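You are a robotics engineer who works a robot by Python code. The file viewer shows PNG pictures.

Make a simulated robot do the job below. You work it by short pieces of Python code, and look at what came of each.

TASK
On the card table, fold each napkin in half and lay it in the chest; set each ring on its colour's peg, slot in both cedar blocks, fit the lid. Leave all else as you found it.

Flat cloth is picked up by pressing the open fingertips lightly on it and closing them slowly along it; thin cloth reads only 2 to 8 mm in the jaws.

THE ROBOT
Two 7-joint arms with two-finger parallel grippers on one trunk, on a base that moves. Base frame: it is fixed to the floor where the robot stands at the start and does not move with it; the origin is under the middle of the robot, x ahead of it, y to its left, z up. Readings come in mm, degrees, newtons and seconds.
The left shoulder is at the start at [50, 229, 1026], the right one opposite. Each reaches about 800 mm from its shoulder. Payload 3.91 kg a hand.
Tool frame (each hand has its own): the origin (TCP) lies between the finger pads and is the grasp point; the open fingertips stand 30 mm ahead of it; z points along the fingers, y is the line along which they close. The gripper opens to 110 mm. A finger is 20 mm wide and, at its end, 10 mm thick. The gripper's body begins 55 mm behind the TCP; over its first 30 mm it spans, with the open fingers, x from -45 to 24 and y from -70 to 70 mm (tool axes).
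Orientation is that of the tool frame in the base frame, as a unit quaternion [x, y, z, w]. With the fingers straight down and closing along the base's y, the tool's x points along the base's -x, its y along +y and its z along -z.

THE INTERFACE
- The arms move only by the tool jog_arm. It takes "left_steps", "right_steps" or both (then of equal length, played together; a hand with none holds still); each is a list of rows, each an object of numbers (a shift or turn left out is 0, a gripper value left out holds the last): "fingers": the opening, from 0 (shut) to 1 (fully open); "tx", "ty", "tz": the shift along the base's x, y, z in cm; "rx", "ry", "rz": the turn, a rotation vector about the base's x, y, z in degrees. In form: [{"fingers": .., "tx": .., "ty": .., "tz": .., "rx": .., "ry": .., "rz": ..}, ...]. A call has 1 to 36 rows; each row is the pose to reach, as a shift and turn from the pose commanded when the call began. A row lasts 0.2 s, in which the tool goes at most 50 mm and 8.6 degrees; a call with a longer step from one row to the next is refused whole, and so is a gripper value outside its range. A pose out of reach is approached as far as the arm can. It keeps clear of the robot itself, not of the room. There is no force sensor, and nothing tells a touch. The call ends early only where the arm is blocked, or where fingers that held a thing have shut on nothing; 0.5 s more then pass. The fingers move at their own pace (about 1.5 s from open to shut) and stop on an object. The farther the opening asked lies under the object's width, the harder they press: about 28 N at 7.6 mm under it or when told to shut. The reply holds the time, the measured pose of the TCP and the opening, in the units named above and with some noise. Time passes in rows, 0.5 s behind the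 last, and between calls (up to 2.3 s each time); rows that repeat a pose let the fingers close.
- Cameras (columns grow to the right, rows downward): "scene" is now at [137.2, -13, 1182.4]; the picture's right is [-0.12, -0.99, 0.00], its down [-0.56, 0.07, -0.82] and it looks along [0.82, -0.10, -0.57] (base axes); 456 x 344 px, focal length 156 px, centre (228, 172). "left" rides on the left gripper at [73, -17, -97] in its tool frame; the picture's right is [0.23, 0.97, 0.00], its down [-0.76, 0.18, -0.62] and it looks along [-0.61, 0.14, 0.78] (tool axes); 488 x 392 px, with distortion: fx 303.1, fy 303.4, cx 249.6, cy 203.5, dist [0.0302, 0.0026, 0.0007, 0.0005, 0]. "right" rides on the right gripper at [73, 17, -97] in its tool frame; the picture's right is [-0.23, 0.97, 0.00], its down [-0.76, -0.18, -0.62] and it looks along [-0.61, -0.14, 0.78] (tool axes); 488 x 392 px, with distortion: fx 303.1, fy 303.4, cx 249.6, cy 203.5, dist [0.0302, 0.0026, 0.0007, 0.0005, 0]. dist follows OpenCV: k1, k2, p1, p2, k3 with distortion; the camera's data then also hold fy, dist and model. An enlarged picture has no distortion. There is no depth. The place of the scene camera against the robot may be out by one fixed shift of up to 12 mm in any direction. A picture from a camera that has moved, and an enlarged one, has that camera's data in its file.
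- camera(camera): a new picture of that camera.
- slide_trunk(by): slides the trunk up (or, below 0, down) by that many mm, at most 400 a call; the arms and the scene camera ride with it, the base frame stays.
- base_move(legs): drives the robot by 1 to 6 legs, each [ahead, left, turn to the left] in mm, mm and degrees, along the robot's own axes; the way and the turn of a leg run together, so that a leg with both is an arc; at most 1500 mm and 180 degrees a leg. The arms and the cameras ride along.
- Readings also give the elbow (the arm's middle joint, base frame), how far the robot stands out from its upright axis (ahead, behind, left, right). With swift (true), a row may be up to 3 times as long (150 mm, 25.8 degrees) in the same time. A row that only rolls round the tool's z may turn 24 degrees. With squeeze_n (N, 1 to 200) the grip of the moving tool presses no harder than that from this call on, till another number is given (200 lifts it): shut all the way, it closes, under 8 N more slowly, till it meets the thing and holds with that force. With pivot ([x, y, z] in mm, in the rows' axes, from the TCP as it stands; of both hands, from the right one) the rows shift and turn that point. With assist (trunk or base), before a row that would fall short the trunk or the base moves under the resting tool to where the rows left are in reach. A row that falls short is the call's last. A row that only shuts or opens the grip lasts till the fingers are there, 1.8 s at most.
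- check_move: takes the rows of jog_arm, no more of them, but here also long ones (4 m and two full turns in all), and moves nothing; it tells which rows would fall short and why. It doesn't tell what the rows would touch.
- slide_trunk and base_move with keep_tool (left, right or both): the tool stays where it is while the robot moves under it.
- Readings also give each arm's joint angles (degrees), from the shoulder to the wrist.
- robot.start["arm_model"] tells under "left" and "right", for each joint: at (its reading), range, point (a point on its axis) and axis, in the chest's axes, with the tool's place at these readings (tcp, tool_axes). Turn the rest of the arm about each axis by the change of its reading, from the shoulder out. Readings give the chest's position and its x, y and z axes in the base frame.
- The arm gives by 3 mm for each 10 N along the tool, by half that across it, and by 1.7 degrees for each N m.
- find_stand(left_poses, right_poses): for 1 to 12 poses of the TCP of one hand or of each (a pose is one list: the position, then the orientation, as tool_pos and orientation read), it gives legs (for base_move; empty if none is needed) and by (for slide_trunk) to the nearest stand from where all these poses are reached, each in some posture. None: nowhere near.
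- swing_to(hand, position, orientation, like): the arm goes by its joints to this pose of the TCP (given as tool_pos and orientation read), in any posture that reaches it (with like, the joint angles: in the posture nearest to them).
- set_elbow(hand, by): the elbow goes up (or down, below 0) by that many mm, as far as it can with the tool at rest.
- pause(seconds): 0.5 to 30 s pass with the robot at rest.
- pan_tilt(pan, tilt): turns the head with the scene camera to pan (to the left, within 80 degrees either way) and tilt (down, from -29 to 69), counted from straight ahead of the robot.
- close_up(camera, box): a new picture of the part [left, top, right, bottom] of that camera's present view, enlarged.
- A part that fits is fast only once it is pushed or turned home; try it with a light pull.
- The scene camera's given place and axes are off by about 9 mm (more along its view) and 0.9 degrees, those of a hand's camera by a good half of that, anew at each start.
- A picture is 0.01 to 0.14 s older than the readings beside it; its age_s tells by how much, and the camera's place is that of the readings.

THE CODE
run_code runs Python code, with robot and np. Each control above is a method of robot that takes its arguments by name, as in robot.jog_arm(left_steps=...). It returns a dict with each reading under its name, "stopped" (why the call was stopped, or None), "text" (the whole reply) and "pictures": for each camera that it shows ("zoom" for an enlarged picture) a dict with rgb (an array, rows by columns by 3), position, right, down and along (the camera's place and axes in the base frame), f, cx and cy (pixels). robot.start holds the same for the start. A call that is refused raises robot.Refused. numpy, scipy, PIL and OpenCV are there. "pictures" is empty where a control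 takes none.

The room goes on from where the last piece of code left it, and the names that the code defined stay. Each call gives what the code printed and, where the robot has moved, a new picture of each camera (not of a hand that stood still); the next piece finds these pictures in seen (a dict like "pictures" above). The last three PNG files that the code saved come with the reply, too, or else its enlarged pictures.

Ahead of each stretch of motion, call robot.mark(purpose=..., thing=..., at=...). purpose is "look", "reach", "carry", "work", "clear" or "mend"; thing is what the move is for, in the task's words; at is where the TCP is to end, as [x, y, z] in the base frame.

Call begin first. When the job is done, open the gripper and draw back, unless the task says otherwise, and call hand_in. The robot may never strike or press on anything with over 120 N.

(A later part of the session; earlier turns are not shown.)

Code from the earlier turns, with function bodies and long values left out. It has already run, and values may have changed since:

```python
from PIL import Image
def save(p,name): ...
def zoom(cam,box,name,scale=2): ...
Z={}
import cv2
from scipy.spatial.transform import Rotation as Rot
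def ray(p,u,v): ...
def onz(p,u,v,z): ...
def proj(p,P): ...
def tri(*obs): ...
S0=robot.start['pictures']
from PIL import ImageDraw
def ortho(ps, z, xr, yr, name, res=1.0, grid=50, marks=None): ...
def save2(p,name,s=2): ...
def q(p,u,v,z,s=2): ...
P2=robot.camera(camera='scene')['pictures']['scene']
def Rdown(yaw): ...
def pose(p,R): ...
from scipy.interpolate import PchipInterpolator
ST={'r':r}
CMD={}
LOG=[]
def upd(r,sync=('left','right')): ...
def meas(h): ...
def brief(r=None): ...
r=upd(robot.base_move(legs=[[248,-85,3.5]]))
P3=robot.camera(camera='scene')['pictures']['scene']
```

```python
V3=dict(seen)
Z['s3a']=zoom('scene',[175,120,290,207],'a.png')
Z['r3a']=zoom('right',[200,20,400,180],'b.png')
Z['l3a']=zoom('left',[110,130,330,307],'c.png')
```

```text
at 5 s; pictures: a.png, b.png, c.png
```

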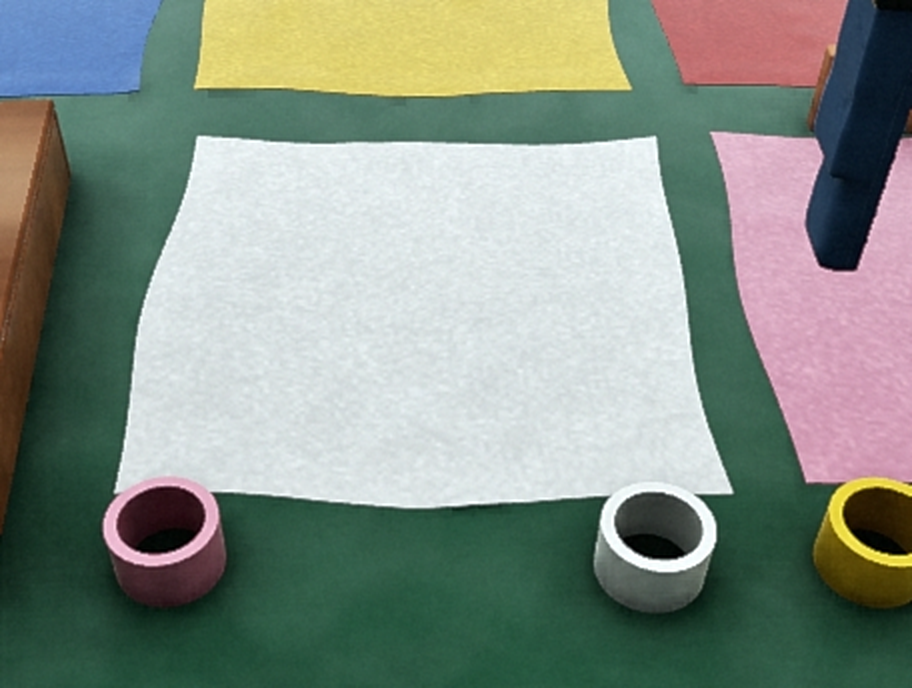

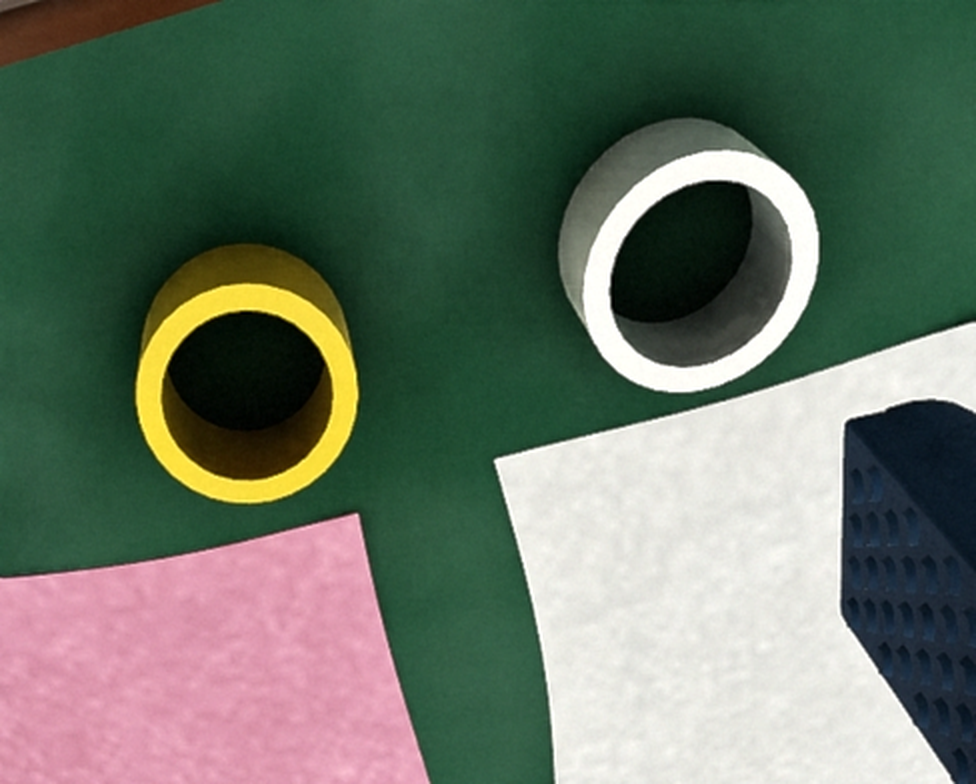

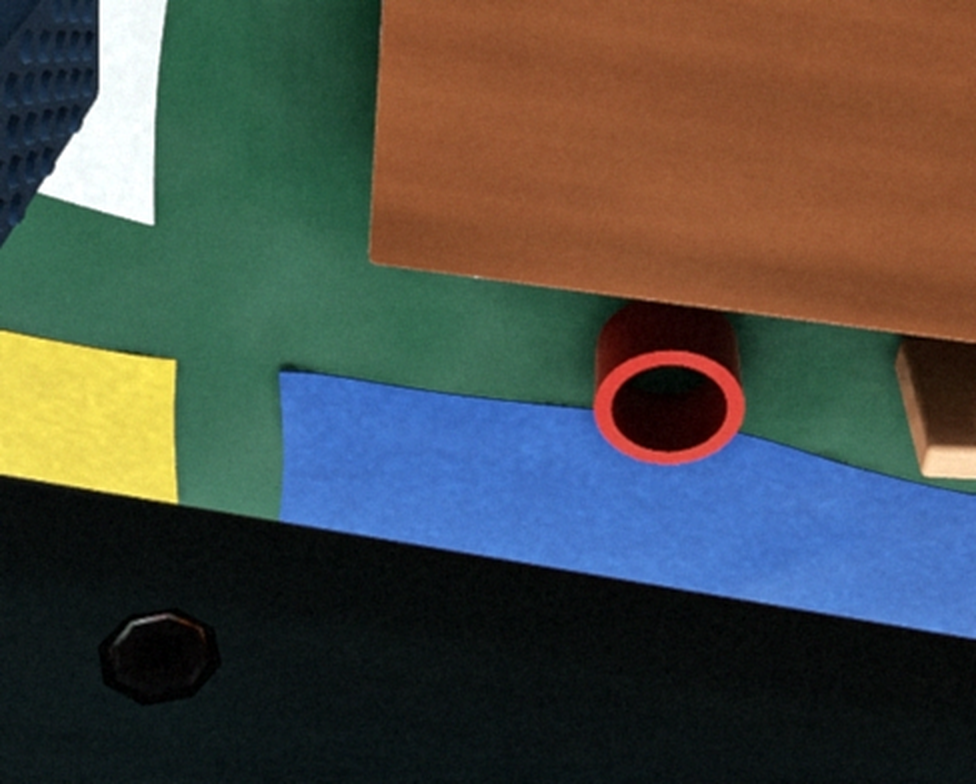

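```python
def o(k,u,v,s=2): return (Z[k],(u+0.5)/s-0.5,(v+0.5)/s-0.5)
print('white NR',tri(o('s3a',733,493),o('r3a',495,459)), tri(o('s3a',733,493),(Z['s0R'],254,232)))
print('pink NL',tri(o('s3a',806,483),o('r3a',359,514)))
print('white FL',tri(o('s3a',197,136),o('l3a',154,225)), tri(o('s3a',197,136),(Z['s0R'],75,164)))
print('yellow NL',tri(o('s3a',195,88),o('l3a',176,360)))
print('blue NR',tri(o('s3a',139,92),o('l3a',280,372)))
print('white ring top',tri(o('s3a',658,526),o('r3a',701,272)))
W=[onz(*o('s3a',*uv),795) for uv in [(197,136),(657,136),(733,493),(115,491)]]
print(np.array(W),np.mean(W,0))
def rowsto(h,p,R,f=None):
    p0,R0=CMD[h]; d=(np.array(p,float)-p0)/10; rv=(R*R0.inv()).as_rotvec(degrees=True)
    row=dict(tx=d[0],ty=d[1],tz=d[2],rx=rv[0],ry=rv[1],rz=rv[2])
    if f is not None: row['fingers']=min(1,max(0,f/110))
    return {k:float(v) for k,v in row.items()}
print(robot.check_move(left_steps=[rowsto('left',(803,41,900),Rdown(-86.5)),rowsto('left',(803,41,825),Rdown(-86.5))],right_steps=[rowsto('right',(813,-129,900),Rdown(93.5)),rowsto('right',(813,-129,825),Rdown(93.5))]))
```

```text
white NR (array([ 707. , -177.7,  776.3]), [4.4, 4.4]) (array([ 700.8, -171.3,  788.2]), [0.4, 0.4])
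pink NL (array([ 714.8, -208.5,  775.7]), [4.4, 4.4])
white FL (array([925.6,  83.7, 793.1]), [1.0, 1.0]) (array([927.1,  83.9, 793.5]), [0.8, 0.8])
yellow NL (array([969.2,  93. , 794.5]), [1.2, 1.2])
blue NR (array([963.8, 122.1, 795.1]), [0.1, 0.1])
white ring top (array([ 665.4, -140.8,  803.8]), [4.5, 4.5])
[[ 924.    82.5  795. ]
 [ 938.7 -157.9  795. ]
 [ 694.9 -169.9  795. ]
 [ 681.3   69.   795. ]] [809.7 -44.1 795. ]
{'stopped': None, 'text': 'right hand would fall short: row 1, 2 (row 1: joint 7 at its end (1 is at the shoulder); short by 89.0 mm and 37.0 degrees; another posture of the arm reaches the last pose; with assist the robot looks for a place from which the rows are in reach)', 'right hand would fall short': 'row 1, 2 (row 1: joint 7 at its end (1 is at the shoulder); short by 89.0 mm and 37.0 degrees; another posture of the arm reaches the last pose; with assist the robot looks for a place from which the rows are in reach)', 'pictures': {}}
at 5 s; pictures: scene
```

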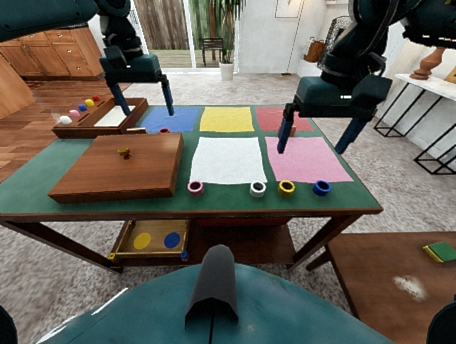

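```python
from scipy.interpolate import CubicHermiteSpline
FING={'left':110.,'right':110.}
def mkrows(h,keys,N=None):
    """keys: list of (row index, pos or None, Rot or None, opening mm or None)"""
    p0,R0=CMD[h]; T=[0]; V=[np.r_[0,0,0,0,0,0]]; F=[FING[h]]
    pl,Rl=p0,R0; rvl=np.zeros(3)
    for k,p,R,f in keys:
        pl=pl if p is None else np.array(p,float); 
        if R is not None:
            rv=(R*R0.inv()).as_rotvec(degrees=True); n=np.linalg.norm(rv)
            if n>1e-6:
                alt=rv*(1-360/n)
                if np.linalg.norm(alt-rvl)<np.linalg.norm(rv-rvl): rv=alt
            rvl=rv
        T.append(k); V.append(np.r_[(pl-p0)/10,rvl]); F.append(F[-1] if f is None else f)
    T=np.array(T,float); V=np.array(V,float)
    if len(T)>2: D=PchipInterpolator(T,V).derivative()(T)
    else: D=np.zeros_like(V)
    D[0]=0.5*(V[1]-V[0])/(T[1]-T[0]); D[-1]=0.3*(V[-1]-V[-2])/(T[-1]-T[-2])
    sp=CubicHermiteSpline(T,V,D)
    N=N or int(T[-1]); rows=[]; fl=FING[h]
    for i in range(1,N+1):
        v=sp(min(i,T[-1])); f=float(np.interp(i,T,F))
        row=dict(zip(('tx','ty','tz','rx','ry','rz'),map(float,v)))
        if abs(f-fl)>1e-6: row['fingers']=min(1.,max(0.,f/110)); fl=f
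        rows.append(row)
    return rows,(pl,Rot.from_rotvec(rvl,degrees=True)*R0,F[-1])
def go(left=None,right=None,check=False,sync=False,quiet=False,**kw):
    ks={h:k for h,k in(('left',left),('right',right)) if k}
    N=max(k[-1][0] for k in ks.values()); args={}; ends={}
    for h,k in ks.items(): args[h+'_steps'],ends[h]=mkrows(h,k,N)
    if check:
        t=robot.check_move(**args)['text']; print('check:',t); return t
    r=robot.jog_arm(**args,**kw)
    bad=r['stopped'] is not None or 'short' in r['text']
    upd(r,sync=())
    for h in ks:
        FING[h]=ends[h][2]
        CMD[h]=meas(h) if (bad or sync) else ends[h][:2]
    if bad: print('!!',r['text'])
    if not quiet: brief()
    return r
def uvec(a): return np.array([np.cos(np.radians(a)),np.sin(np.radians(a)),0.])
c=np.array([812,-44,0.]); ang=3.2
pl=c+85*uvec(90+ang); pr=c-85*uvec(90+ang); Rp=Rdown(-90+ang)
Zv=lambda z:np.array([0,0,z],float)
kl=[(14,pl+Zv(900),Rp,44)]; kr=[(14,pr+Zv(900),Rp,44)]
t=go(kl,kr,check=True)
if 'short' not in t:
    robot.mark(purpose='reach',thing='white napkin',at=(pl+Zv(824)).tolist())
    r=go(kl,kr)
```

```text
check: every row is in reach
left [807.7  40.8 899.8] yaw -86.6 z [-0.003, -0.0, -1.0] w 43.9 J [101, 16, -98, 65, 102, -91, -42] elb [581.9, 238.9, 1083.0]
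right [ 817.2 -129.1  900.1] yaw -86.8 z [0.002, -0.004, -1.0] w 43.9 J [106, 15, -107, 66, -71, 86, -43] elb [612.1, -348.1, 1107.0]
t 8.5 base [253.4, -78.8, 3.3] chest [252.1, -76.3, 1026.2] out [620.0, 300.0, 360.0, 360.0] stopped None
at 8 s; pictures: scene, right, left
```

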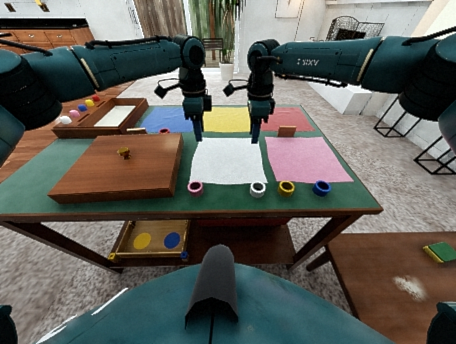

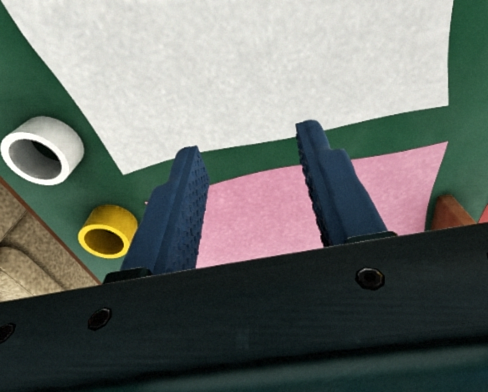

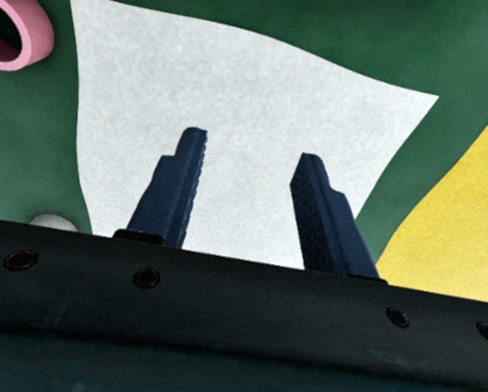

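```python
V4=dict(seen); R4=ST['r']
def tipcorners(r,h,z=30):
    p=np.array(r[h+'_tool_pos']);R=Rot.from_quat(r[h+'_orientation']);w=r[h+'_grip_width']/2
    return p+R.apply([[10,-w,z],[-10,-w,z],[10,w,z],[-10,w,z]])
def draw(p,name,pts=(),lines=(),s=2,col=(255,0,0)):
    im=Image.fromarray(p['rgb']); im=im.resize((im.width*s,im.height*s),Image.LANCZOS); d=ImageDraw.Draw(im)
    if len(pts):
        for u,v in (proj(p,np.array(pts))+0.5)*s-0.5:
            d.line([(u-5,v),(u+5,v)],fill=col); d.line([(u,v-5),(u,v+5)],fill=col)
    for L in lines:
        d.line([tuple(x) for x in (proj(p,np.array(L))+0.5)*s-0.5],fill=col)
    im.save(name)
Z['l4a']=zoom('left',[160,90,350,243],'x.png'); draw(Z['l4a'],'a.png',tipcorners(R4,'left'))
Z['r4a']=zoom('right',[160,90,350,243],'x.png'); draw(Z['r4a'],'b.png',tipcorners(R4,'right'))
for k in('l4a','r4a'): print({a:b for a,b in Z[k].items() if a!='rgb'})
a=ortho(V4['left'],793,(640,1000),(-220,130),None,res=0.7); b=ortho(V4['right'],793,(640,1000),(-350,0),None,res=0.7)
Image.fromarray(np.hstack([a,b])).save('c.png')
print('L',onz(V4['left'],438,96,793),onz(V4['left'],72,-4,793)); print('R',onz(V4['right'],124,175,793),onz(V4['right'],448,105,793),onz(V3['right'],301.5,114,793))
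print(tri((V4['right'],124,175),o('r3a',495,459)),tri((V4['left'],438,96),o('l3a',154,225)))
```

```text
{'position': array([786.9, 113.5, 996.6]), 'right': array([ 1. ,  0.3, -0. ]), 'down': array([ 0.2, -0.7,  0.6]), 'along': array([ 0.2, -0.6, -0.8]), 'f': 779.2, 'cx': 230.3, 'cy': 290.3, 'age_s': 0.041}
{'position': array([831.1, -54.9, 996.5]), 'right': array([ 1. , -0.2,  0. ]), 'down': array([-0.1, -0.8,  0.6]), 'along': array([-0.1, -0.6, -0.8]), 'f': 779.2, 'cx': 230.3, 'cy': 290.3, 'age_s': 0.042}
L [925.9  80.3 793. ] [697.8  69.5 793. ]
R [ 710.1 -169.8  793. ] [ 950.1 -155.3  793. ] [ 695.8 -182.   793. ]
(array([ 701.8, -179.8,  778. ]), [1.6, 1.6]) (array([953.8,  75.1, 753.5]), [1.4, 1.4])
at 8 s; pictures: x.png, b.png, c.png
```

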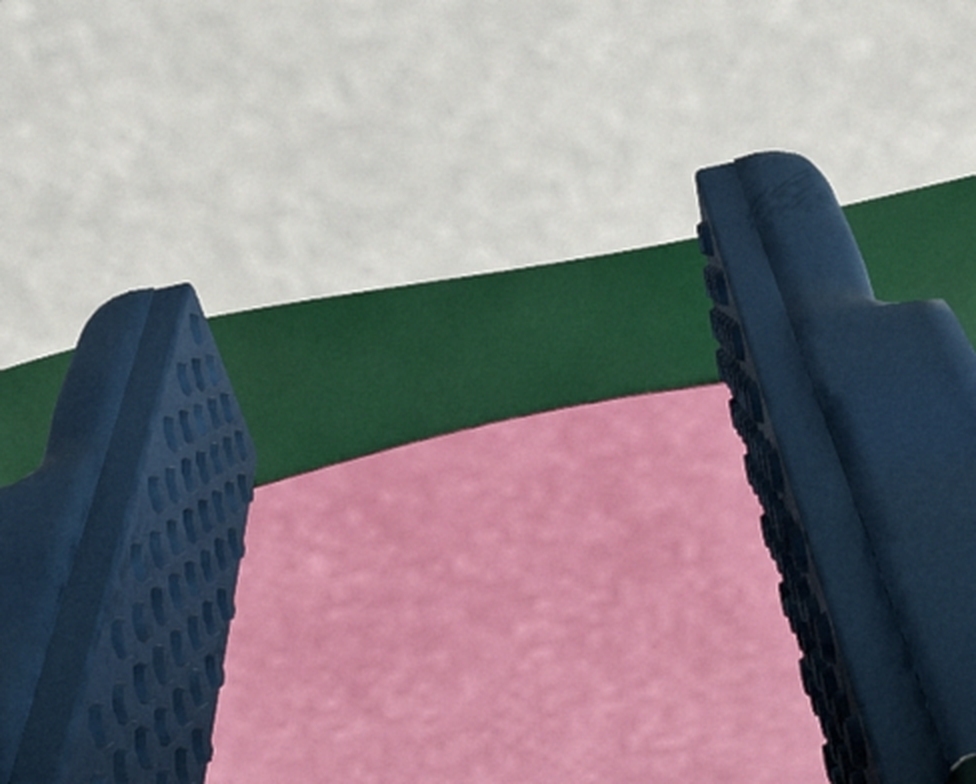

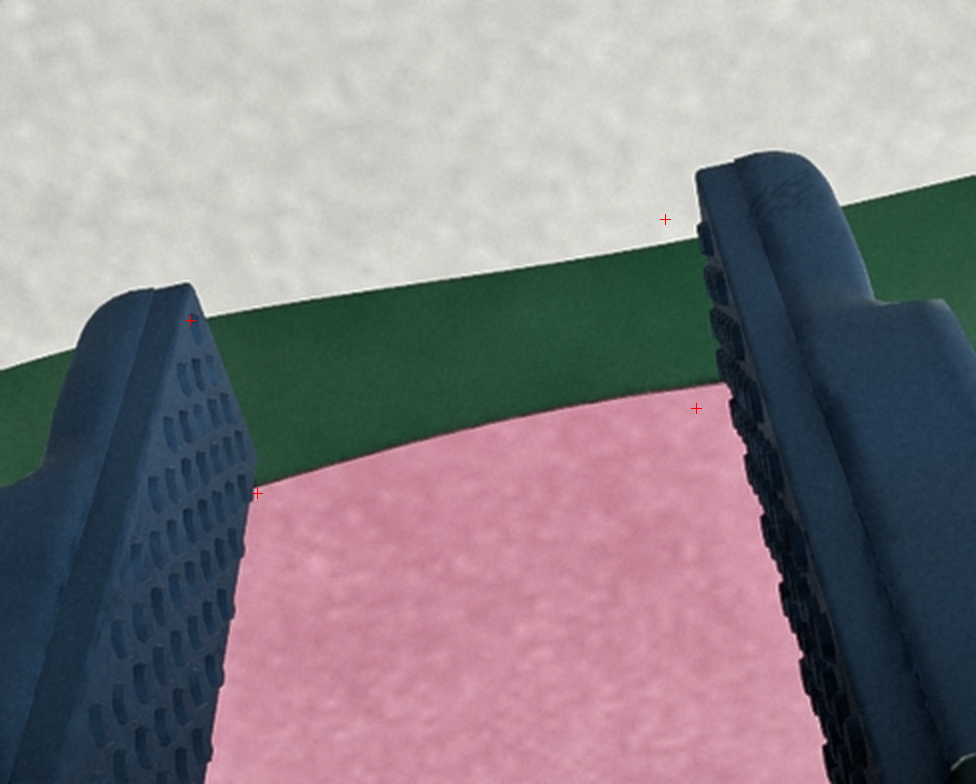

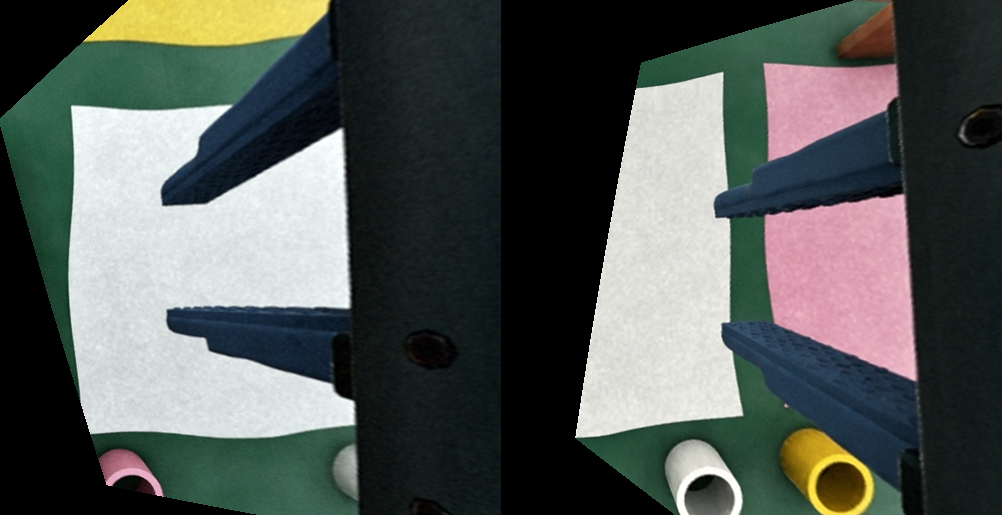

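View /workdir/runs/start0/a.png

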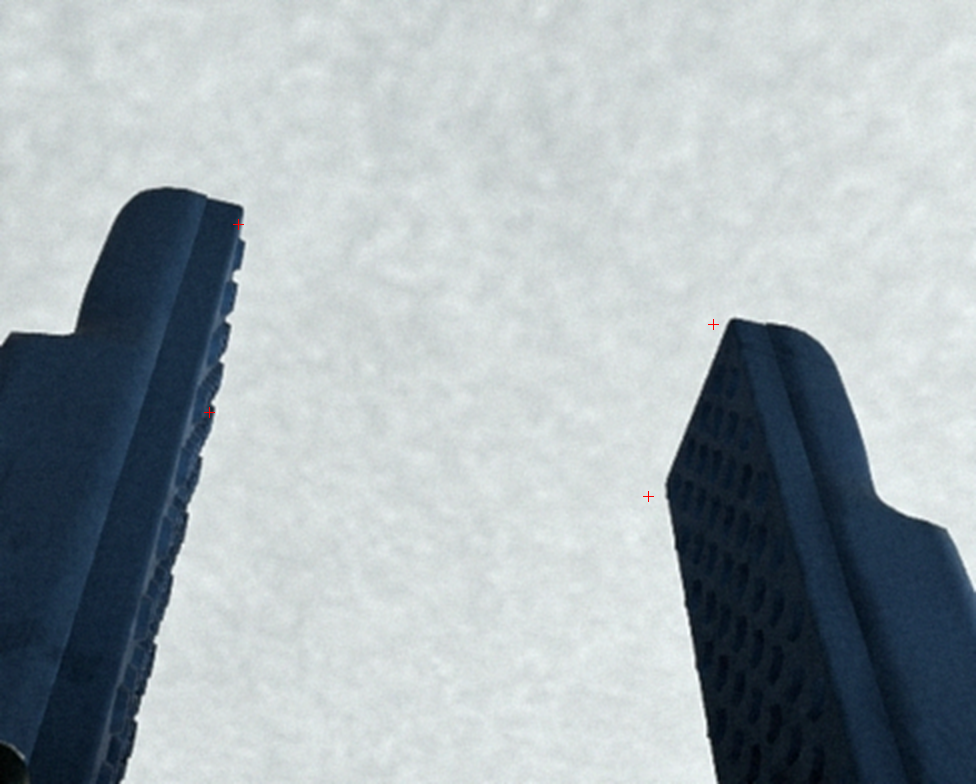

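```python
Z['s4a']=zoom('scene',[180,112,280,187],'a.png')
Z['r4b']=zoom('right',[340,60,488,179],'b.png')
Z['r4c']=zoom('right',[0,105,200,266],'c.png')
Z['l4b']=zoom('left',[340,50,488,169],'x.png')
im=Image.open('c.png'); im.save('c.png')
im=Image.open('b.png'); im.save('b.png')
im=Image.open('a.png'); im.save('a.png')
g=Z['l4b']['rgb'].mean(2); m=(g>180)&(Z['l4b']['rgb'][...,2]>170); ys,xs=np.nonzero(m); i=np.argmax(xs-0.5*ys); print(xs[i],ys[i])
```

```text
325 154
at 8 s; pictures: c.png, b.png, a.png
```

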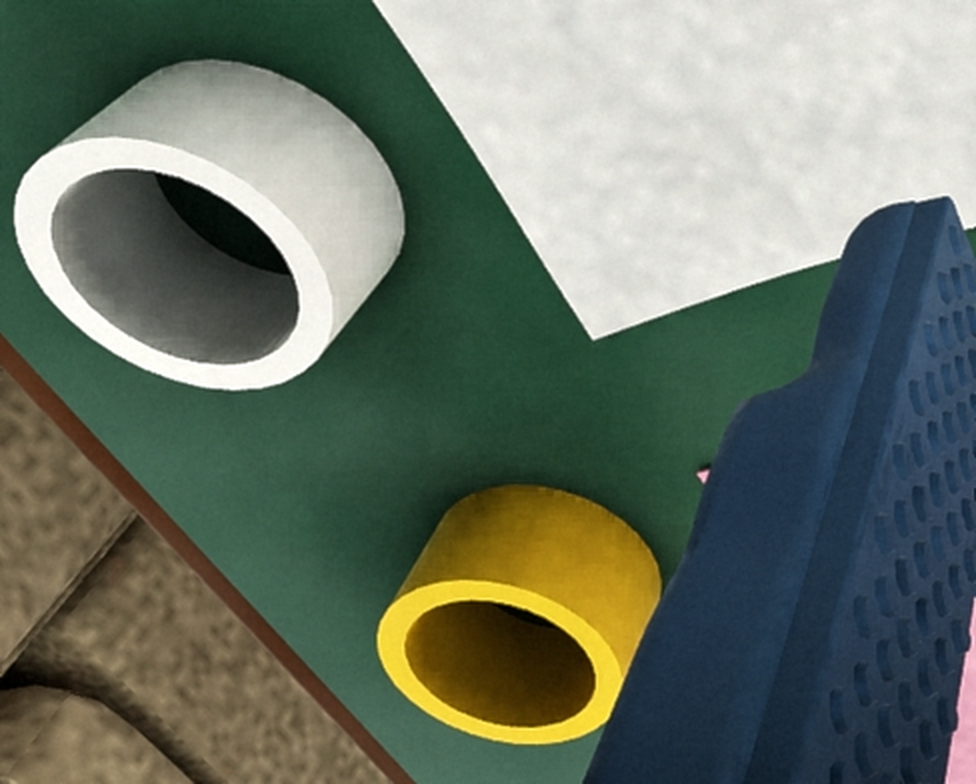

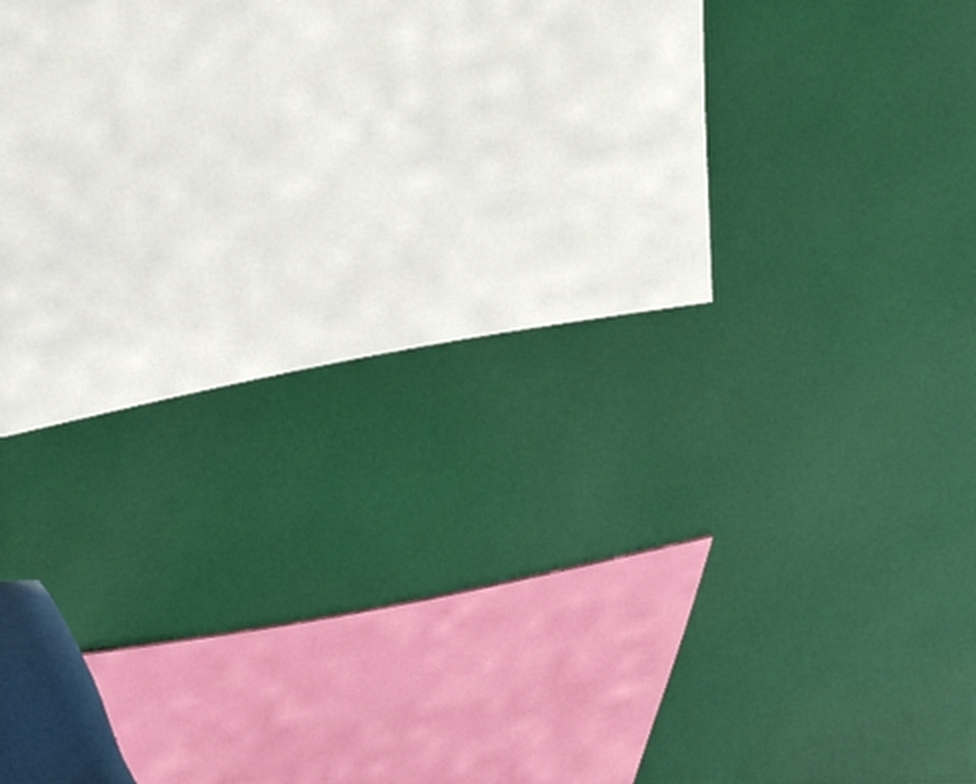

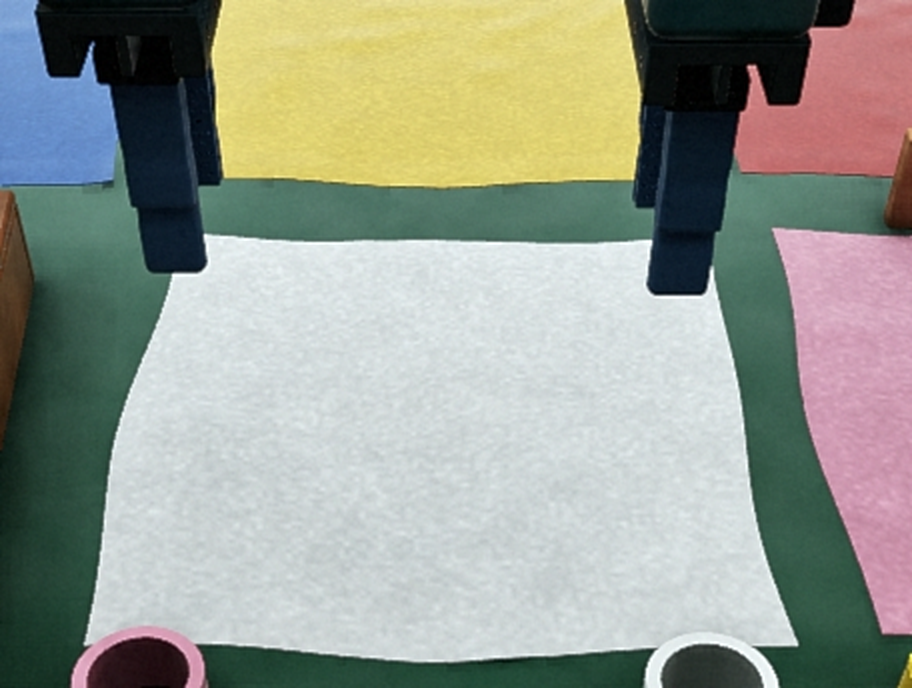

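```python
from scipy.optimize import least_squares
def camR(p): 
    M=np.stack([p['right'],p['down'],p['along']],1); U,_,Vt=np.linalg.svd(M); return U@Vt
def fixp(p,m,w=None,piv=None):
    M=camR(p); q=dict(p); pos=np.array(p['position'])+M@m[:3]; M=M@Rot.from_rotvec(m[3:6],degrees=True).as_matrix()
    if w is not None:
        Rw=Rot.from_rotvec(w[3:6],degrees=True).as_matrix() if len(w)>3 else np.eye(3)
        piv=pos if piv is None else piv
        pos=piv+Rw@(pos-piv)+w[:3]; M=Rw@M
    q['position']=pos; q['right'],q['down'],q['along']=M.T; return q
R0_=robot.start; R3=LOG[1]
def tp(r,h,v): return np.array(r[h+'_tool_pos'])+Rot.from_quat(r[h+'_orientation']).apply(v)
FO=[('right',R4,o('r4a',189,284),1,-1),('right',R4,o('r4a',256,460),-1,-1),('right',R4,o('r4a',697,171),1,1),
('right',R0_,o('r0a',163,17),1,-1),('right',R0_,o('r0a',219,121),-1,-1),('right',R3,o('r3a',846,423),1,1),('right',R3,o('r3a',841,611),-1,1),
('left',R0_,o('l0a',637,262),1,-1),('left',R0_,o('l0a',637,444),-1,-1),('left',R0_,o('l0b',430,376),1,1),('left',R0_,o('l0b',345,524),-1,1),
('left',R4,o('l4a',243,207),1,-1),('left',R4,o('l4a',733,319),1,1),('left',R4,o('l4a',666,482),-1,1)]
names=['wFL','wFR','wNR','wNL','pNL','pFL','yNL','bNR']
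PO=[('scene','s3',o('s3a',197,136),'wFL'),('scene','s3',o('s3a',657,136),'wFR'),('scene','s3',o('s3a',733,493),'wNR'),('scene','s3',o('s3a',806,483),'pNL'),('scene','s3',o('s3a',710,131),'pFL'),('scene','s3',o('s3a',195,88),'yNL'),('scene','s3',o('s3a',139,92),'bNR'),
('scene','s0',(Z['s0R'],75,164),'wFL'),('scene','s0',(Z['s0R'],254,232),'wNR'),('scene','s0',(Z['s0R'],216.5,153.5),'wFR'),
('right','r3',o('r3a',495,459),'wNR'),('right','r3',o('r3a',359,514),'pNL'),('right','r4',o('r4c',594,340),'wNR'),('right','r4',o('r4c',696,474),'pNL'),('right','r4',o('r4b',713,302),'wFR'),('right','r4',o('r4b',713,536),'pFL'),
('left','l3',o('l3a',154,225),'wFL'),('left','l3',o('l3a',176,360),'yNL'),('left','l3',o('l3a',280,372),'bNR'),('left','l4',(Z['l4b'],325.5,154),'wFL')]
views=['s0','r3','r4','l3','l4']; piv={'r3':R3['right_tool_pos'],'r4':R4['right_tool_pos'],'l3':R3['left_tool_pos'],'l4':R4['left_tool_pos'],'s0':[0,0,0]}
P0=np.array([onz(*[x for x in PO if x[3]==n][0][2],793)[:2] if n!='wNL' else [681,69] for n in names])
def unpack(x):
    return dict(left=x[0:6],right=x[6:12],scene=x[12:18]),x[18:21],x[21],{v:x[22+6*i:28+6*i] for i,v in enumerate(views)},x[52:].reshape(-1,2)
def res(x):
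    M,g,zt,Wv,Pp=unpack(x); e=[]
    for h,r,(p,u,v),sx,sy in FO:
        X=tp(r,h,[sx*(10+g[1]),sy*(r[h+'_grip_width']/2+g[0]),30+g[2]]); e+=list((proj(fixp(p,M[h]),X)[0]-[u,v])/p['f']*150/0.25)
    for cam,vw,(p,u,v),n in PO:
        q=fixp(p,M[cam],Wv.get(vw),np.array(piv.get(vw,[0,0,0]),float)); X=np.r_[Pp[names.index(n)],zt]
        e+=list((proj(q,X)[0]-[u,v])/p['f']*np.linalg.norm(X-q['position'])/0.6)
    for h,vw,uv in(('left','l4',(176,272)),('right','r4',(678,295))):
        X=tp(R4,h,[0,-26,30])+Wv[vw][:3]; p,u,v=o('s4a',*uv); e+=list((proj(fixp(p,M['scene']),X)[0]-[u,v])/p['f']*500/1.)
    for h in('left','right'): e+=list(M[h][:3]/3)+list(M[h][3:]/0.3)
    e+=list(M['scene'][:3]/7)+list(M['scene'][3:]/0.55)+list((g-[0.5,-0.2,0])/[0.5,0.3,0.3])
    for v in views: e+=list(Wv[v][:3]/(2.5 if v!='s0' else np.array([1,1,.3])))+list(Wv[v][3:]/(0.3 if v!='s0' else 0.03))
    e+=list((Wv['r3'][:3]-Wv['r4'][:3])/2)+list((Wv['l3'][:3]-Wv['l4'][:3])/2)+list((Pp[3]-[681,69])/50)
    return np.array(e)
x0=np.r_[np.zeros(21),793,np.zeros(30),P0.ravel()]
s=least_squares(res,x0); MC,G,zt,Wv,Pp=unpack(s.x)
np.set_printoptions(precision=2)
print(MC,G,zt,Wv,dict(zip(names,Pp)),sep='\n'); print(np.round(s.fun[:72],1)); print(np.linalg.norm(Pp[0]-Pp[1]),np.linalg.norm(Pp[2]-Pp[1]))
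np.set_printoptions(precision=1)
```

```text
{'left': array([-0.86,  1.48, -1.97,  0.11, -0.  , -0.65]), 'right': array([-3.71,  2.97,  1.7 ,  0.01,  1.18,  0.46]), 'scene': array([ 6.43, -0.05,  0.25, -0.13, -0.01, -0.62])}
[ 1.01 -0.27 -0.04]
784.580619657233
{'s0': array([-0.15, -0.06, -0.02, -0.01,  0.  ,  0.01]), 'r3': array([-0.23, -0.59, -0.61,  0.07, -0.15, -0.04]), 'r4': array([-2.  , -1.5 , -1.78, -0.14,  0.14,  0.02]), 'l3': array([ 0.42,  0.81,  0.88, -0.1 ,  0.12,  0.03]), 'l4': array([ 1.57,  1.92,  1.74,  0.03, -0.22, -0.04])}
{'wFL': array([934.89,  81.24]), 'wFR': array([ 954.7 , -165.11]), 'wNR': array([ 704.67, -178.94]), 'wNL': array([681.,  69.]), 'pNL': array([ 711.53, -209.08]), 'pFL': array([ 961.45, -194.25]), 'yNL': array([981.12,  91.34]), 'bNR': array([975.93, 121.44])}
[-2.4  2.8 -2.9  1.7 -4.   3.8  2.4 -3.1  2.8 -2.5  2.2 -2.8  1.9 -0.2 -0.1 -2.1 -0.2  0.1 -0.1 -2.8  0.2 -1.9  0.5  2.8 -0.5  1.4  0.1  2.5 -0.4 -0.1  0.1
 -0.2 -0.9 -0.1 -0.2  0.8  0.4  0.2 -0.3  0.5  0.7 -0.9 -0.   1.2  1.  -0.6 -0.9 -0.5  0.2  0.5 -0.1 -0.3 -0.7  0.5  0.9 -0.2 -0.3  0.6  0.1 -0.4 -0.5  0.2
 -0.3  0.4  0.8 -0.7  0.3  0.2  0.6 -0.   0.6 -0.7]
247.14545039662934 250.4156724797993
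at 8 s; pictures: none, as the robot has not moved
```

```python
np.set_printoptions(precision=4)
for h in('left','right'):
    for r,p in((R0_,S0[h]),(R3,V3[h]),(R4,V4[h])):
        R=Rot.from_quat(r[h+'_orientation']); print(h,R.inv().apply(p['position']-r[h+'_tool_pos']),(R.inv()*Rot.from_matrix(camR(p))).as_rotvec(degrees=True))
for i in range(3):
    r=robot.camera(camera='right'); p=r['pictures']['right']; print(r.keys() if i==0 else '',p['position'],p['along'],r.get('right_tool_pos'),r.get('time'))
print(Z['r4a']['position'],Z['r4b']['position'],Z['r0a']['position'],S0['right']['position'],Z['r3a']['position'],V3['right']['position'])
np.set_printoptions(precision=1)
```

```text
left [ 72.946  -16.1936 -96.5834] [-32.539  -25.9611  73.7436]
left [ 72.9202 -16.2598 -96.26  ] [-32.6044 -25.9082  73.7984]
left [ 73.8145 -16.7218 -96.7469] [-32.5351 -25.8285  73.8438]
right [ 71.9856  16.8446 -97.0338] [-27.3405 -34.6538  98.8415]
right [ 71.8529  16.6546 -96.6355] [-27.3613 -34.5889  98.7335]
right [ 72.8823  18.1973 -96.6894] [-27.4234 -34.5192  98.8019]
dict_keys(['stopped', 'text', 'taken', 'pictures']) [831.1 -54.9 996.5] [-0.1058 -0.6171 -0.7797] None None
 [831.1 -54.9 996.5] [-0.1058 -0.6171 -0.7797] None None
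 [831.1 -54.9 996.5] [-0.1058 -0.6171 -0.7797] None None
[831.1 -54.9 996.5] [831.1 -54.9 996.5] [ 306.2 -155.6 1088.2] [ 306.2 -155.6 1088.2] [ 566.5 -213.  1088. ] [ 566.5 -213.  1088. ]
at 8 s; pictures: none, as the robot has not moved
```

```python
TN={'left':(np.array([72.6,-16.6,-96.7]),Rot.from_rotvec([-32.56,-25.9,73.8],degrees=True)),'right':(np.array([72.6,16.6,-96.7]),Rot.from_rotvec([-27.375,-34.587,98.79],degrees=True))}
def toolof(p,h):
    R=Rot.from_matrix(camR(p))*TN[h][1].inv(); return np.array(p['position'])-R.apply(TN[h][0]),R
def res(x):
    M,g,zt,Wv,Pp=unpack(x); e=[]
    for h,r,(p,u,v),sx,sy in FO:
        t,R=toolof(p,h)
        X=t+R.apply([sx*(10+g[1]),sy*(r[h+'_grip_width']/2+g[0]),30+g[2]]); e+=list((proj(fixp(p,M[h]),X)[0]-[u,v])/p['f']*150/0.2)
    for cam,vw,(p,u,v),n in PO:
        q=fixp(p,M[cam],Wv.get(vw),np.array(piv.get(vw,[0,0,0]),float)); X=np.r_[Pp[names.index(n)],zt]
        e+=list((proj(q,X)[0]-[u,v])/p['f']*np.linalg.norm(X-q['position'])/0.6)
    for h,vw,uv in(('left','l4',(176,272)),('right','r4',(678,295))):
        t,R=toolof(V4[h],h)
        X=t+R.apply([0,-26,30])+Wv[vw][:3]; p,u,v=o('s4a',*uv); e+=list((proj(fixp(p,M['scene']),X)[0]-[u,v])/p['f']*500/1.)
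    for h in('left','right'): e+=list(M[h][:3]/3)+list(M[h][3:]/0.3)
    e+=list(M['scene'][:3]/7)+list(M['scene'][3:]/0.55)+list((g-[0.5,-0.2,0])/[0.5,0.3,0.3])
    for v in views: e+=list(Wv[v][:3]/(2.5 if v!='s0' else np.array([1,1,.3])))+list(Wv[v][3:]/(0.3 if v!='s0' else 0.03))
    e+=list((Wv['r3'][:3]-Wv['r4'][:3])/2)+list((Wv['l3'][:3]-Wv['l4'][:3])/2)+list((Pp[3]-[681,69])/50)
    return np.array(e)
s=least_squares(res,x0); MC,G,zt,Wv,Pp=unpack(s.x)
np.set_printoptions(precision=2)
print(MC,G,zt,Wv,dict(zip(names,Pp)),sep='\n'); print(np.round(s.fun[:72],1)); print(np.linalg.norm(Pp[0]-Pp[1]),np.linalg.norm(Pp[2]-Pp[1]))
J=s.jac; C=np.linalg.inv(J.T@J); print(np.sqrt(np.diag(C))[:22])
np.set_printoptions(precision=1)
print(toolof(V4['left'],'left')[0],toolof(V4['right'],'right')[0])
```

```text
{'left': array([-0.88,  0.83, -2.06,  0.08,  0.14, -0.79]), 'right': array([-0.74,  2.67,  2.23, -0.1 ,  0.39,  0.4 ]), 'scene': array([ 5.7 , -1.42,  0.33, -0.26,  0.01, -0.5 ])}
[ 1.04 -0.4  -0.06]
784.4292221807914
{'s0': array([ 0.15, -0.13,  0.03, -0.01,  0.  ,  0.01]), 'r3': array([-0.34,  0.88, -0.98,  0.24, -0.12,  0.02]), 'r4': array([-1.78, -1.17, -2.37, -0.12, -0.  ,  0.13]), 'l3': array([ 0.66,  0.18,  1.05, -0.11,  0.1 ,  0.01]), 'l4': array([ 1.78,  1.03,  1.95,  0.02, -0.18, -0.04])}
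{'wFL': array([935.04,  81.31]), 'wFR': array([ 953.63, -164.87]), 'wNR': array([ 704.73, -178.48]), 'wNL': array([681.,  69.]), 'pNL': array([ 711.51, -208.58]), 'pFL': array([ 960.18, -193.85]), 'yNL': array([981.24,  91.44]), 'bNR': array([976.04, 121.53])}
[ 0.1  0.5 -0.4 -1.5 -0.4  0.8 -0.3  0.2  0.4 -0.5 -0.2 -1.   0.5  1.2  0.2 -0.4 -0.2  1.1 -0.4 -0.4  0.4 -0.7 -0.2  0.2 -0.3 -0.2  0.4  0.4 -0.2 -0.1  0.2
  0.2 -0.7 -0.1 -0.1  0.8  0.4  0.6 -0.3  0.4  0.6 -0.8 -0.1  1.2  1.  -0.8 -0.8 -0.7  0.4  0.5  0.  -0.3 -0.8  0.5  0.9 -0.2 -0.2  0.5  0.3 -0.3 -0.4  0.2
 -0.4  0.3  0.7 -0.7  0.3  0.2  0.4  0.1  0.1 -1.4]
246.887083453316 249.27271079736883
[0.61 0.65 0.52 0.24 0.21 0.1  0.58 0.65 0.5  0.24 0.21 0.1  2.44 2.   3.   0.16 0.21 0.24 0.13 0.06 0.29 1.85]
[807.5  42.1 899.8] [ 818.9 -128.7  900.1]
at 8 s; pictures: none, as the robot has not moved
```

```python
def C(p,cam): return fixp(p,MC[cam])
def resync(pics=None):
    for h in('left','right'):
        p=(pics or {}).get(h) or robot.camera(camera=h)['pictures'][h]
        CMD[h]=toolof(p,h)
def cam(h): return C(robot.camera(camera=h)['pictures'][h],h)
L4=C(V4['left'],'left'); Rr4=C(V4['right'],'right')
print('L FL,NL',onz(L4,438,96,782.5),onz(L4,72,-3,782.5)); print('R FR,NR',onz(*((C(Z['r4b'],'right'),)+o('r4b',713,302)[1:]),786.8),onz(*((C(Z['r4c'],'right'),)+o('r4c',594,340)[1:]),786.8))
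a=ortho(L4,782.5,(640,1000),(-220,130),None,res=0.7); b=ortho(Rr4,786.8,(640,1000),(-350,0),None,res=0.7)
Image.fromarray(np.hstack([a,b])).save('c.png')
S3=C(Z['s3a'],'scene'); print([onz(S3,u/2,v/2,784.4) for u,v in [(197,136),(657,136),(733,493),(115,491)]])
ortho(S3,784.4,(640,1000),(-220,130),'b.png',res=0.5)
```

```text
L FL,NL [931.8  80.5 782.5] [690.1  65.2 782.5]
R FR,NR [ 955.3 -163.5  786.8] [ 707.  -176.5  786.8]
[array([934.6,  80.8, 784.4]), array([ 953.4, -165. ,  784.4]), array([ 704.5, -179.1,  784.4]), array([687.8,  66. , 784.4])]
at 8 s; pictures: c.png, b.png
```

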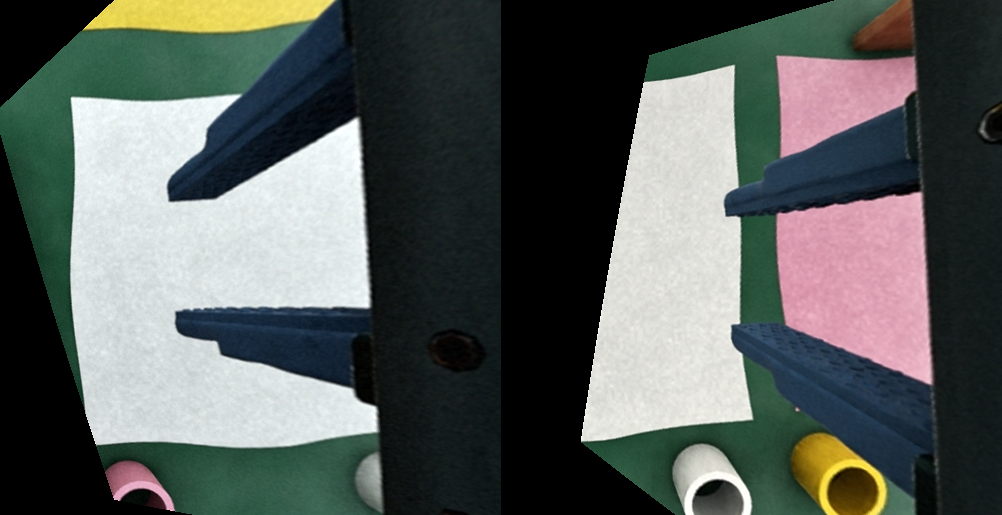

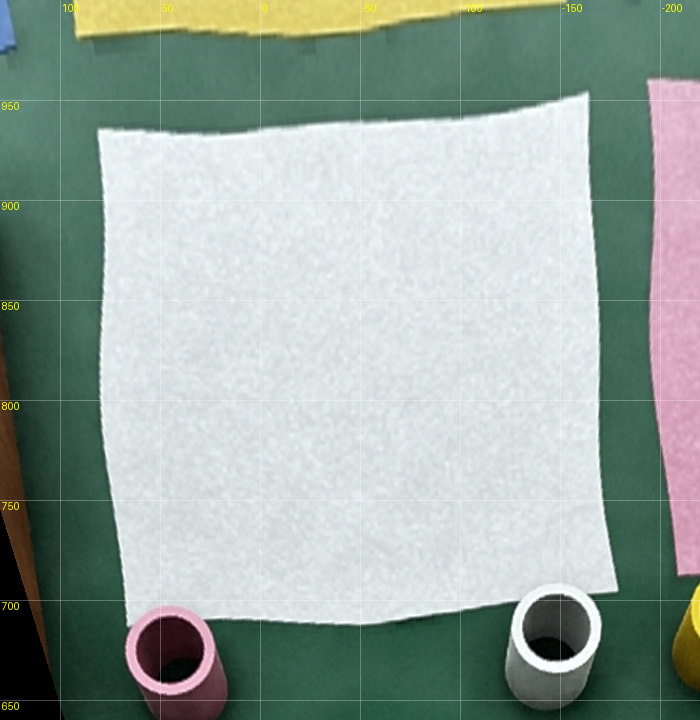

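```python
resync(V4)
Rp=Rdown(-86)
robot.mark(purpose='reach',thing='white napkin',at=[811,36,812])
r=go([(5,(811,36,824),Rp,None)],[(5,(825,-134,828),Rp,None)])
```

```text
left [811.1  34.8 823.9] yaw -86.0 z [0.006, 0.0, -1.0] w 43.9 J [95, 15, -101, 65, 98, -83, -40] elb [588.0, 234.8, 1047.0]
right [ 823.4 -134.1  828. ] yaw -86.2 z [-0.007, 0.007, -1.0] w 43.9 J [100, 15, -111, 65, -73, 78, -44] elb [619.2, -348.1, 1073.0]
t 10.3 base [253.4, -78.8, 3.3] chest [252.2, -76.2, 1026.7] out [620.0, 300.0, 360.0, 370.0] stopped None
at 10 s; pictures: scene, right, left
```

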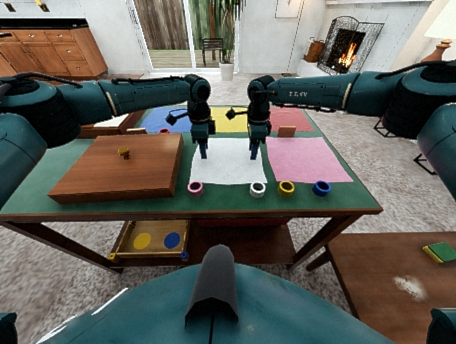

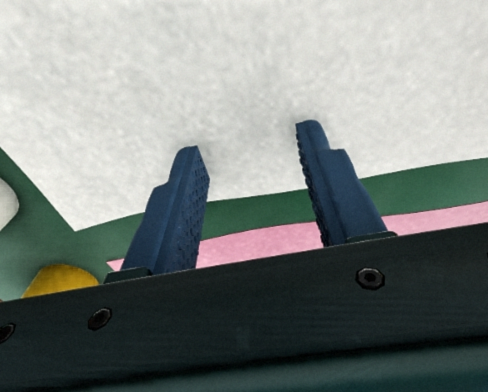

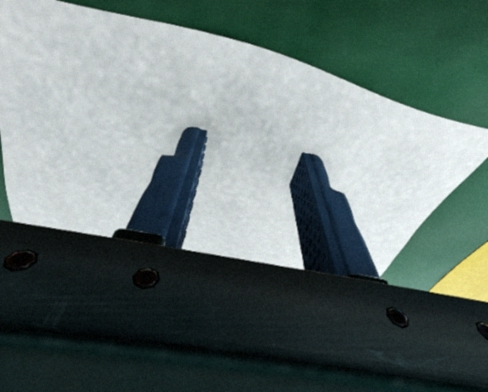

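```python
V5=dict(seen)
def planez(pa,pb,zs,xr,yr,res=0.5,maskf=None):
    out=[]
    for z in zs:
        A=ortho(pa,z,xr,yr,None,res=res,grid=0).astype(np.float32); B=ortho(pb,z,xr,yr,None,res=res,grid=0).astype(np.float32)
        m=(A.max(2)>110)&(B.max(2)>110) if maskf is None else maskf(A)&maskf(B)
        m=cv2.erode(m.astype(np.uint8),np.ones((15,15)))>0
        a=A.mean(2);b=B.mean(2)
        a=cv2.GaussianBlur(a,(0,0),1.5)-cv2.GaussianBlur(a,(0,0),4); b=cv2.GaussianBlur(b,(0,0),1.5)-cv2.GaussianBlur(b,(0,0),4)
        m&=cv2.erode(m.astype(np.uint8),np.ones((9,9)))>0
        a=a*m;b=b*m
        cc=cv2.matchTemplate(a,b[8:-8,8:-8],cv2.TM_CCORR)/np.sqrt((a*a).sum()*(b*b).sum())
        i,j=np.unravel_index(cc.argmax(),cc.shape); out.append((z,round(float(cc.max()),3),(i-8)*res,(j-8)*res,round(float(cc[8,8]),3)))
    return out
for h,xr,yr in(('left',(700,930),(-80,80)),('right',(710,940),(-165,-60))):
    print(h,toolof(V5[h],h)[0]); print(*planez(C(V4[h],h),C(V5[h],h),np.arange(778,793,1.),xr,yr),sep='\n')
```

```text
left [811.   36.  823.7]
(np.float64(778.0), 0.695, np.float64(0.0), np.float64(1.0), 0.531)
(np.float64(779.0), 0.658, np.float64(0.0), np.float64(1.0), 0.455)
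(np.float64(780.0), 0.502, np.float64(0.0), np.float64(1.5), 0.308)
(np.float64(781.0), 0.569, np.float64(0.0), np.float64(1.5), 0.295)
(np.float64(782.0), 0.516, np.float64(0.0), np.float64(1.5), 0.219)
(np.float64(783.0), 0.41, np.float64(0.0), np.float64(2.0), 0.136)
(np.float64(784.0), 0.336, np.float64(0.0), np.float64(2.0), 0.079)
(np.float64(785.0), 0.264, np.float64(0.0), np.float64(2.0), 0.039)
(np.float64(786.0), 0.254, np.float64(0.5), np.float64(2.5), 0.022)
(np.float64(787.0), 0.275, np.float64(0.5), np.float64(2.5), -0.006)
(np.float64(788.0), 0.241, np.float64(0.5), np.float64(2.5), -0.021)
(np.float64(789.0), 0.221, np.float64(1.0), np.float64(3.0), -0.029)
(np.float64(790.0), 0.186, np.float64(1.0), np.float64(3.0), -0.03)
(np.float64(791.0), 0.163, np.float64(1.5), np.float64(3.0), -0.029)
(np.float64(792.0), 0.144, np.float64(2.0), np.float64(3.5), -0.026)
right [ 824.9 -133.7  827.8]
(np.float64(778.0), 0.7, np.float64(0.0), np.float64(-0.5), 0.671)
(np.float64(779.0), 0.737, np.float64(0.0), np.float64(-0.5), 0.727)
(np.float64(780.0), 0.772, np.float64(0.0), np.float64(0.0), 0.772)
(np.float64(781.0), 0.802, np.float64(0.0), np.float64(0.0), 0.802)
(np.float64(782.0), 0.828, np.float64(0.5), np.float64(0.0), 0.814)
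(np.float64(783.0), 0.82, np.float64(0.5), np.float64(0.0), 0.785)
(np.float64(784.0), 0.84, np.float64(0.5), np.float64(0.0), 0.782)
(np.float64(785.0), 0.828, np.float64(0.5), np.float64(0.0), 0.749)
(np.float64(786.0), 0.802, np.float64(0.5), np.float64(0.5), 0.689)
(np.float64(787.0), 0.774, np.float64(1.0), np.float64(0.5), 0.622)
(np.float64(788.0), 0.745, np.float64(1.0), np.float64(0.5), 0.544)
(np.float64(789.0), 0.692, np.float64(1.0), np.float64(0.5), 0.458)
(np.float64(790.0), 0.627, np.float64(1.0), np.float64(0.5), 0.377)
(np.float64(791.0), 0.578, np.float64(1.0), np.float64(1.0), 0.311)
(np.float64(792.0), 0.537, np.float64(1.5), np.float64(1.0), 0.243)
at 10 s; pictures: none, as the robot has not moved
```

```python
from scipy.optimize import minimize
def planefit(pa,pb,z0,xr,yr,res=0.5,maskf=None,s1=1.5,s2=4):
    maskf=maskf or (lambda A:A.max(2)>110)
    def f(x):
        z=x[0]; qb=dict(pb); qb['position']=pb['position']+np.array([x[1],x[2],0])
        A=ortho(pa,z,xr,yr,None,res=res,grid=0).astype(np.float32); B=ortho(qb,z,xr,yr,None,res=res,grid=0).astype(np.float32)
        m=cv2.erode((maskf(A)&maskf(B)).astype(np.uint8),np.ones((21,21)))>0
        a=A.mean(2);b=B.mean(2)
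        a=(cv2.GaussianBlur(a,(0,0),s1)-cv2.GaussianBlur(a,(0,0),s2))[m]; b=(cv2.GaussianBlur(b,(0,0),s1)-cv2.GaussianBlur(b,(0,0),s2))[m]
        return -float((a*b).sum()/np.sqrt((a*a).sum()*(b*b).sum()))
    x0=np.array([z0,0,0.]); s=minimize(f,x0,method='Nelder-Mead',options=dict(initial_simplex=x0+np.array([[0,0,0],[2,0,0],[0,.7,0],[0,0,.7]]),xatol=0.05,fatol=1e-4))
    return np.round(s.x,2).tolist(),round(-s.fun,3)
print(planefit(C(V4['left'],'left'),C(V5['left'],'left'),776,(700,930),(-80,80)))
print(planefit(C(V4['right'],'right'),C(V5['right'],'right'),783,(710,940),(-165,-60)))
for h in('left','right'): print(np.round(toolof(V4[h],h)[1].as_matrix()[:,2],4).tolist(),np.round(toolof(V5[h],h)[1].as_matrix()[:,2],4).tolist())
Z['s5a']=zoom('scene',[180,120,280,195],'a.png')
```

```text
([775.78, 0.23, -0.6], np.float64(0.793))
([783.73, -0.41, 0.01], np.float64(0.905))
[-0.0024, 0.0012, -1.0] [0.0058, 0.0004, -1.0]
[0.0028, -0.004, -1.0] [-0.0054, 0.0054, -1.0]
at 10 s; pictures: a.png
```

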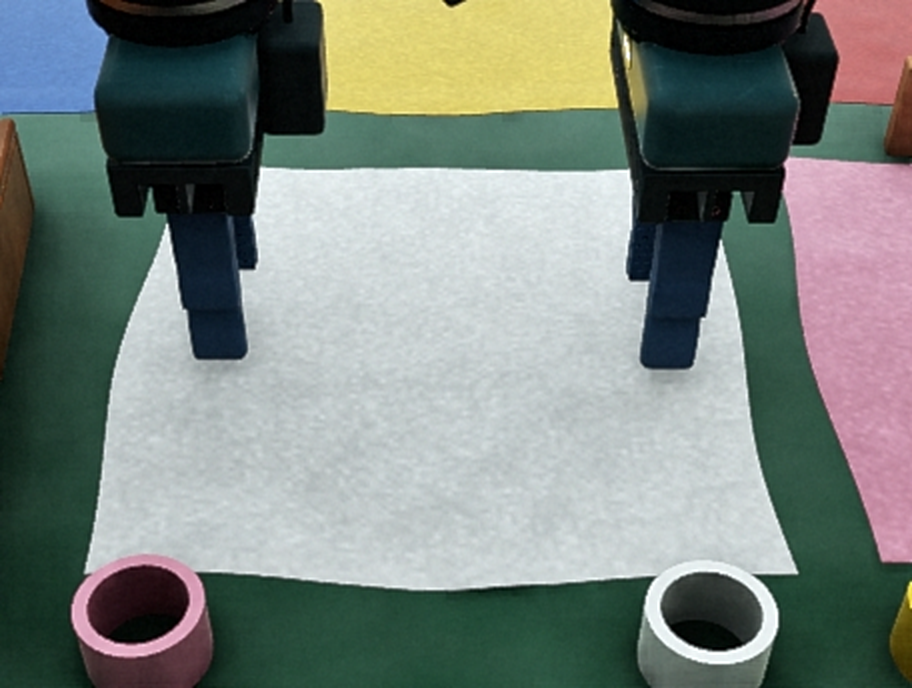

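```python
robot.mark(purpose='reach',thing='white napkin',at=[811,36,804])
r=go([(4,(811,36,803.6),None,None)],[(4,(825,-134,811.5),None,None)])
for h in('left','right'): print(toolof(robot.camera(camera=h)['pictures'][h],h)[0])
```

```text
left [811.   34.6 806.8] yaw -86.0 z [0.004, -0.001, -1.0] w 43.9 J [93, 15, -101, 65, 97, -82, -40] elb [589.2, 234.0, 1037.0]
right [ 822.5 -133.9  814.1] yaw -86.2 z [-0.002, 0.004, -1.0] w 43.9 J [99, 15, -111, 65, -74, 77, -44] elb [620.1, -347.1, 1065.8]
t 11.4 base [253.4, -78.8, 3.3] chest [251.9, -76.2, 1026.8] out [620.0, 300.0, 360.0, 370.0] stopped None
[810.8  36.1 806.7]
[ 824.2 -133.6  814.1]
at 11 s; pictures: scene, right, left
```

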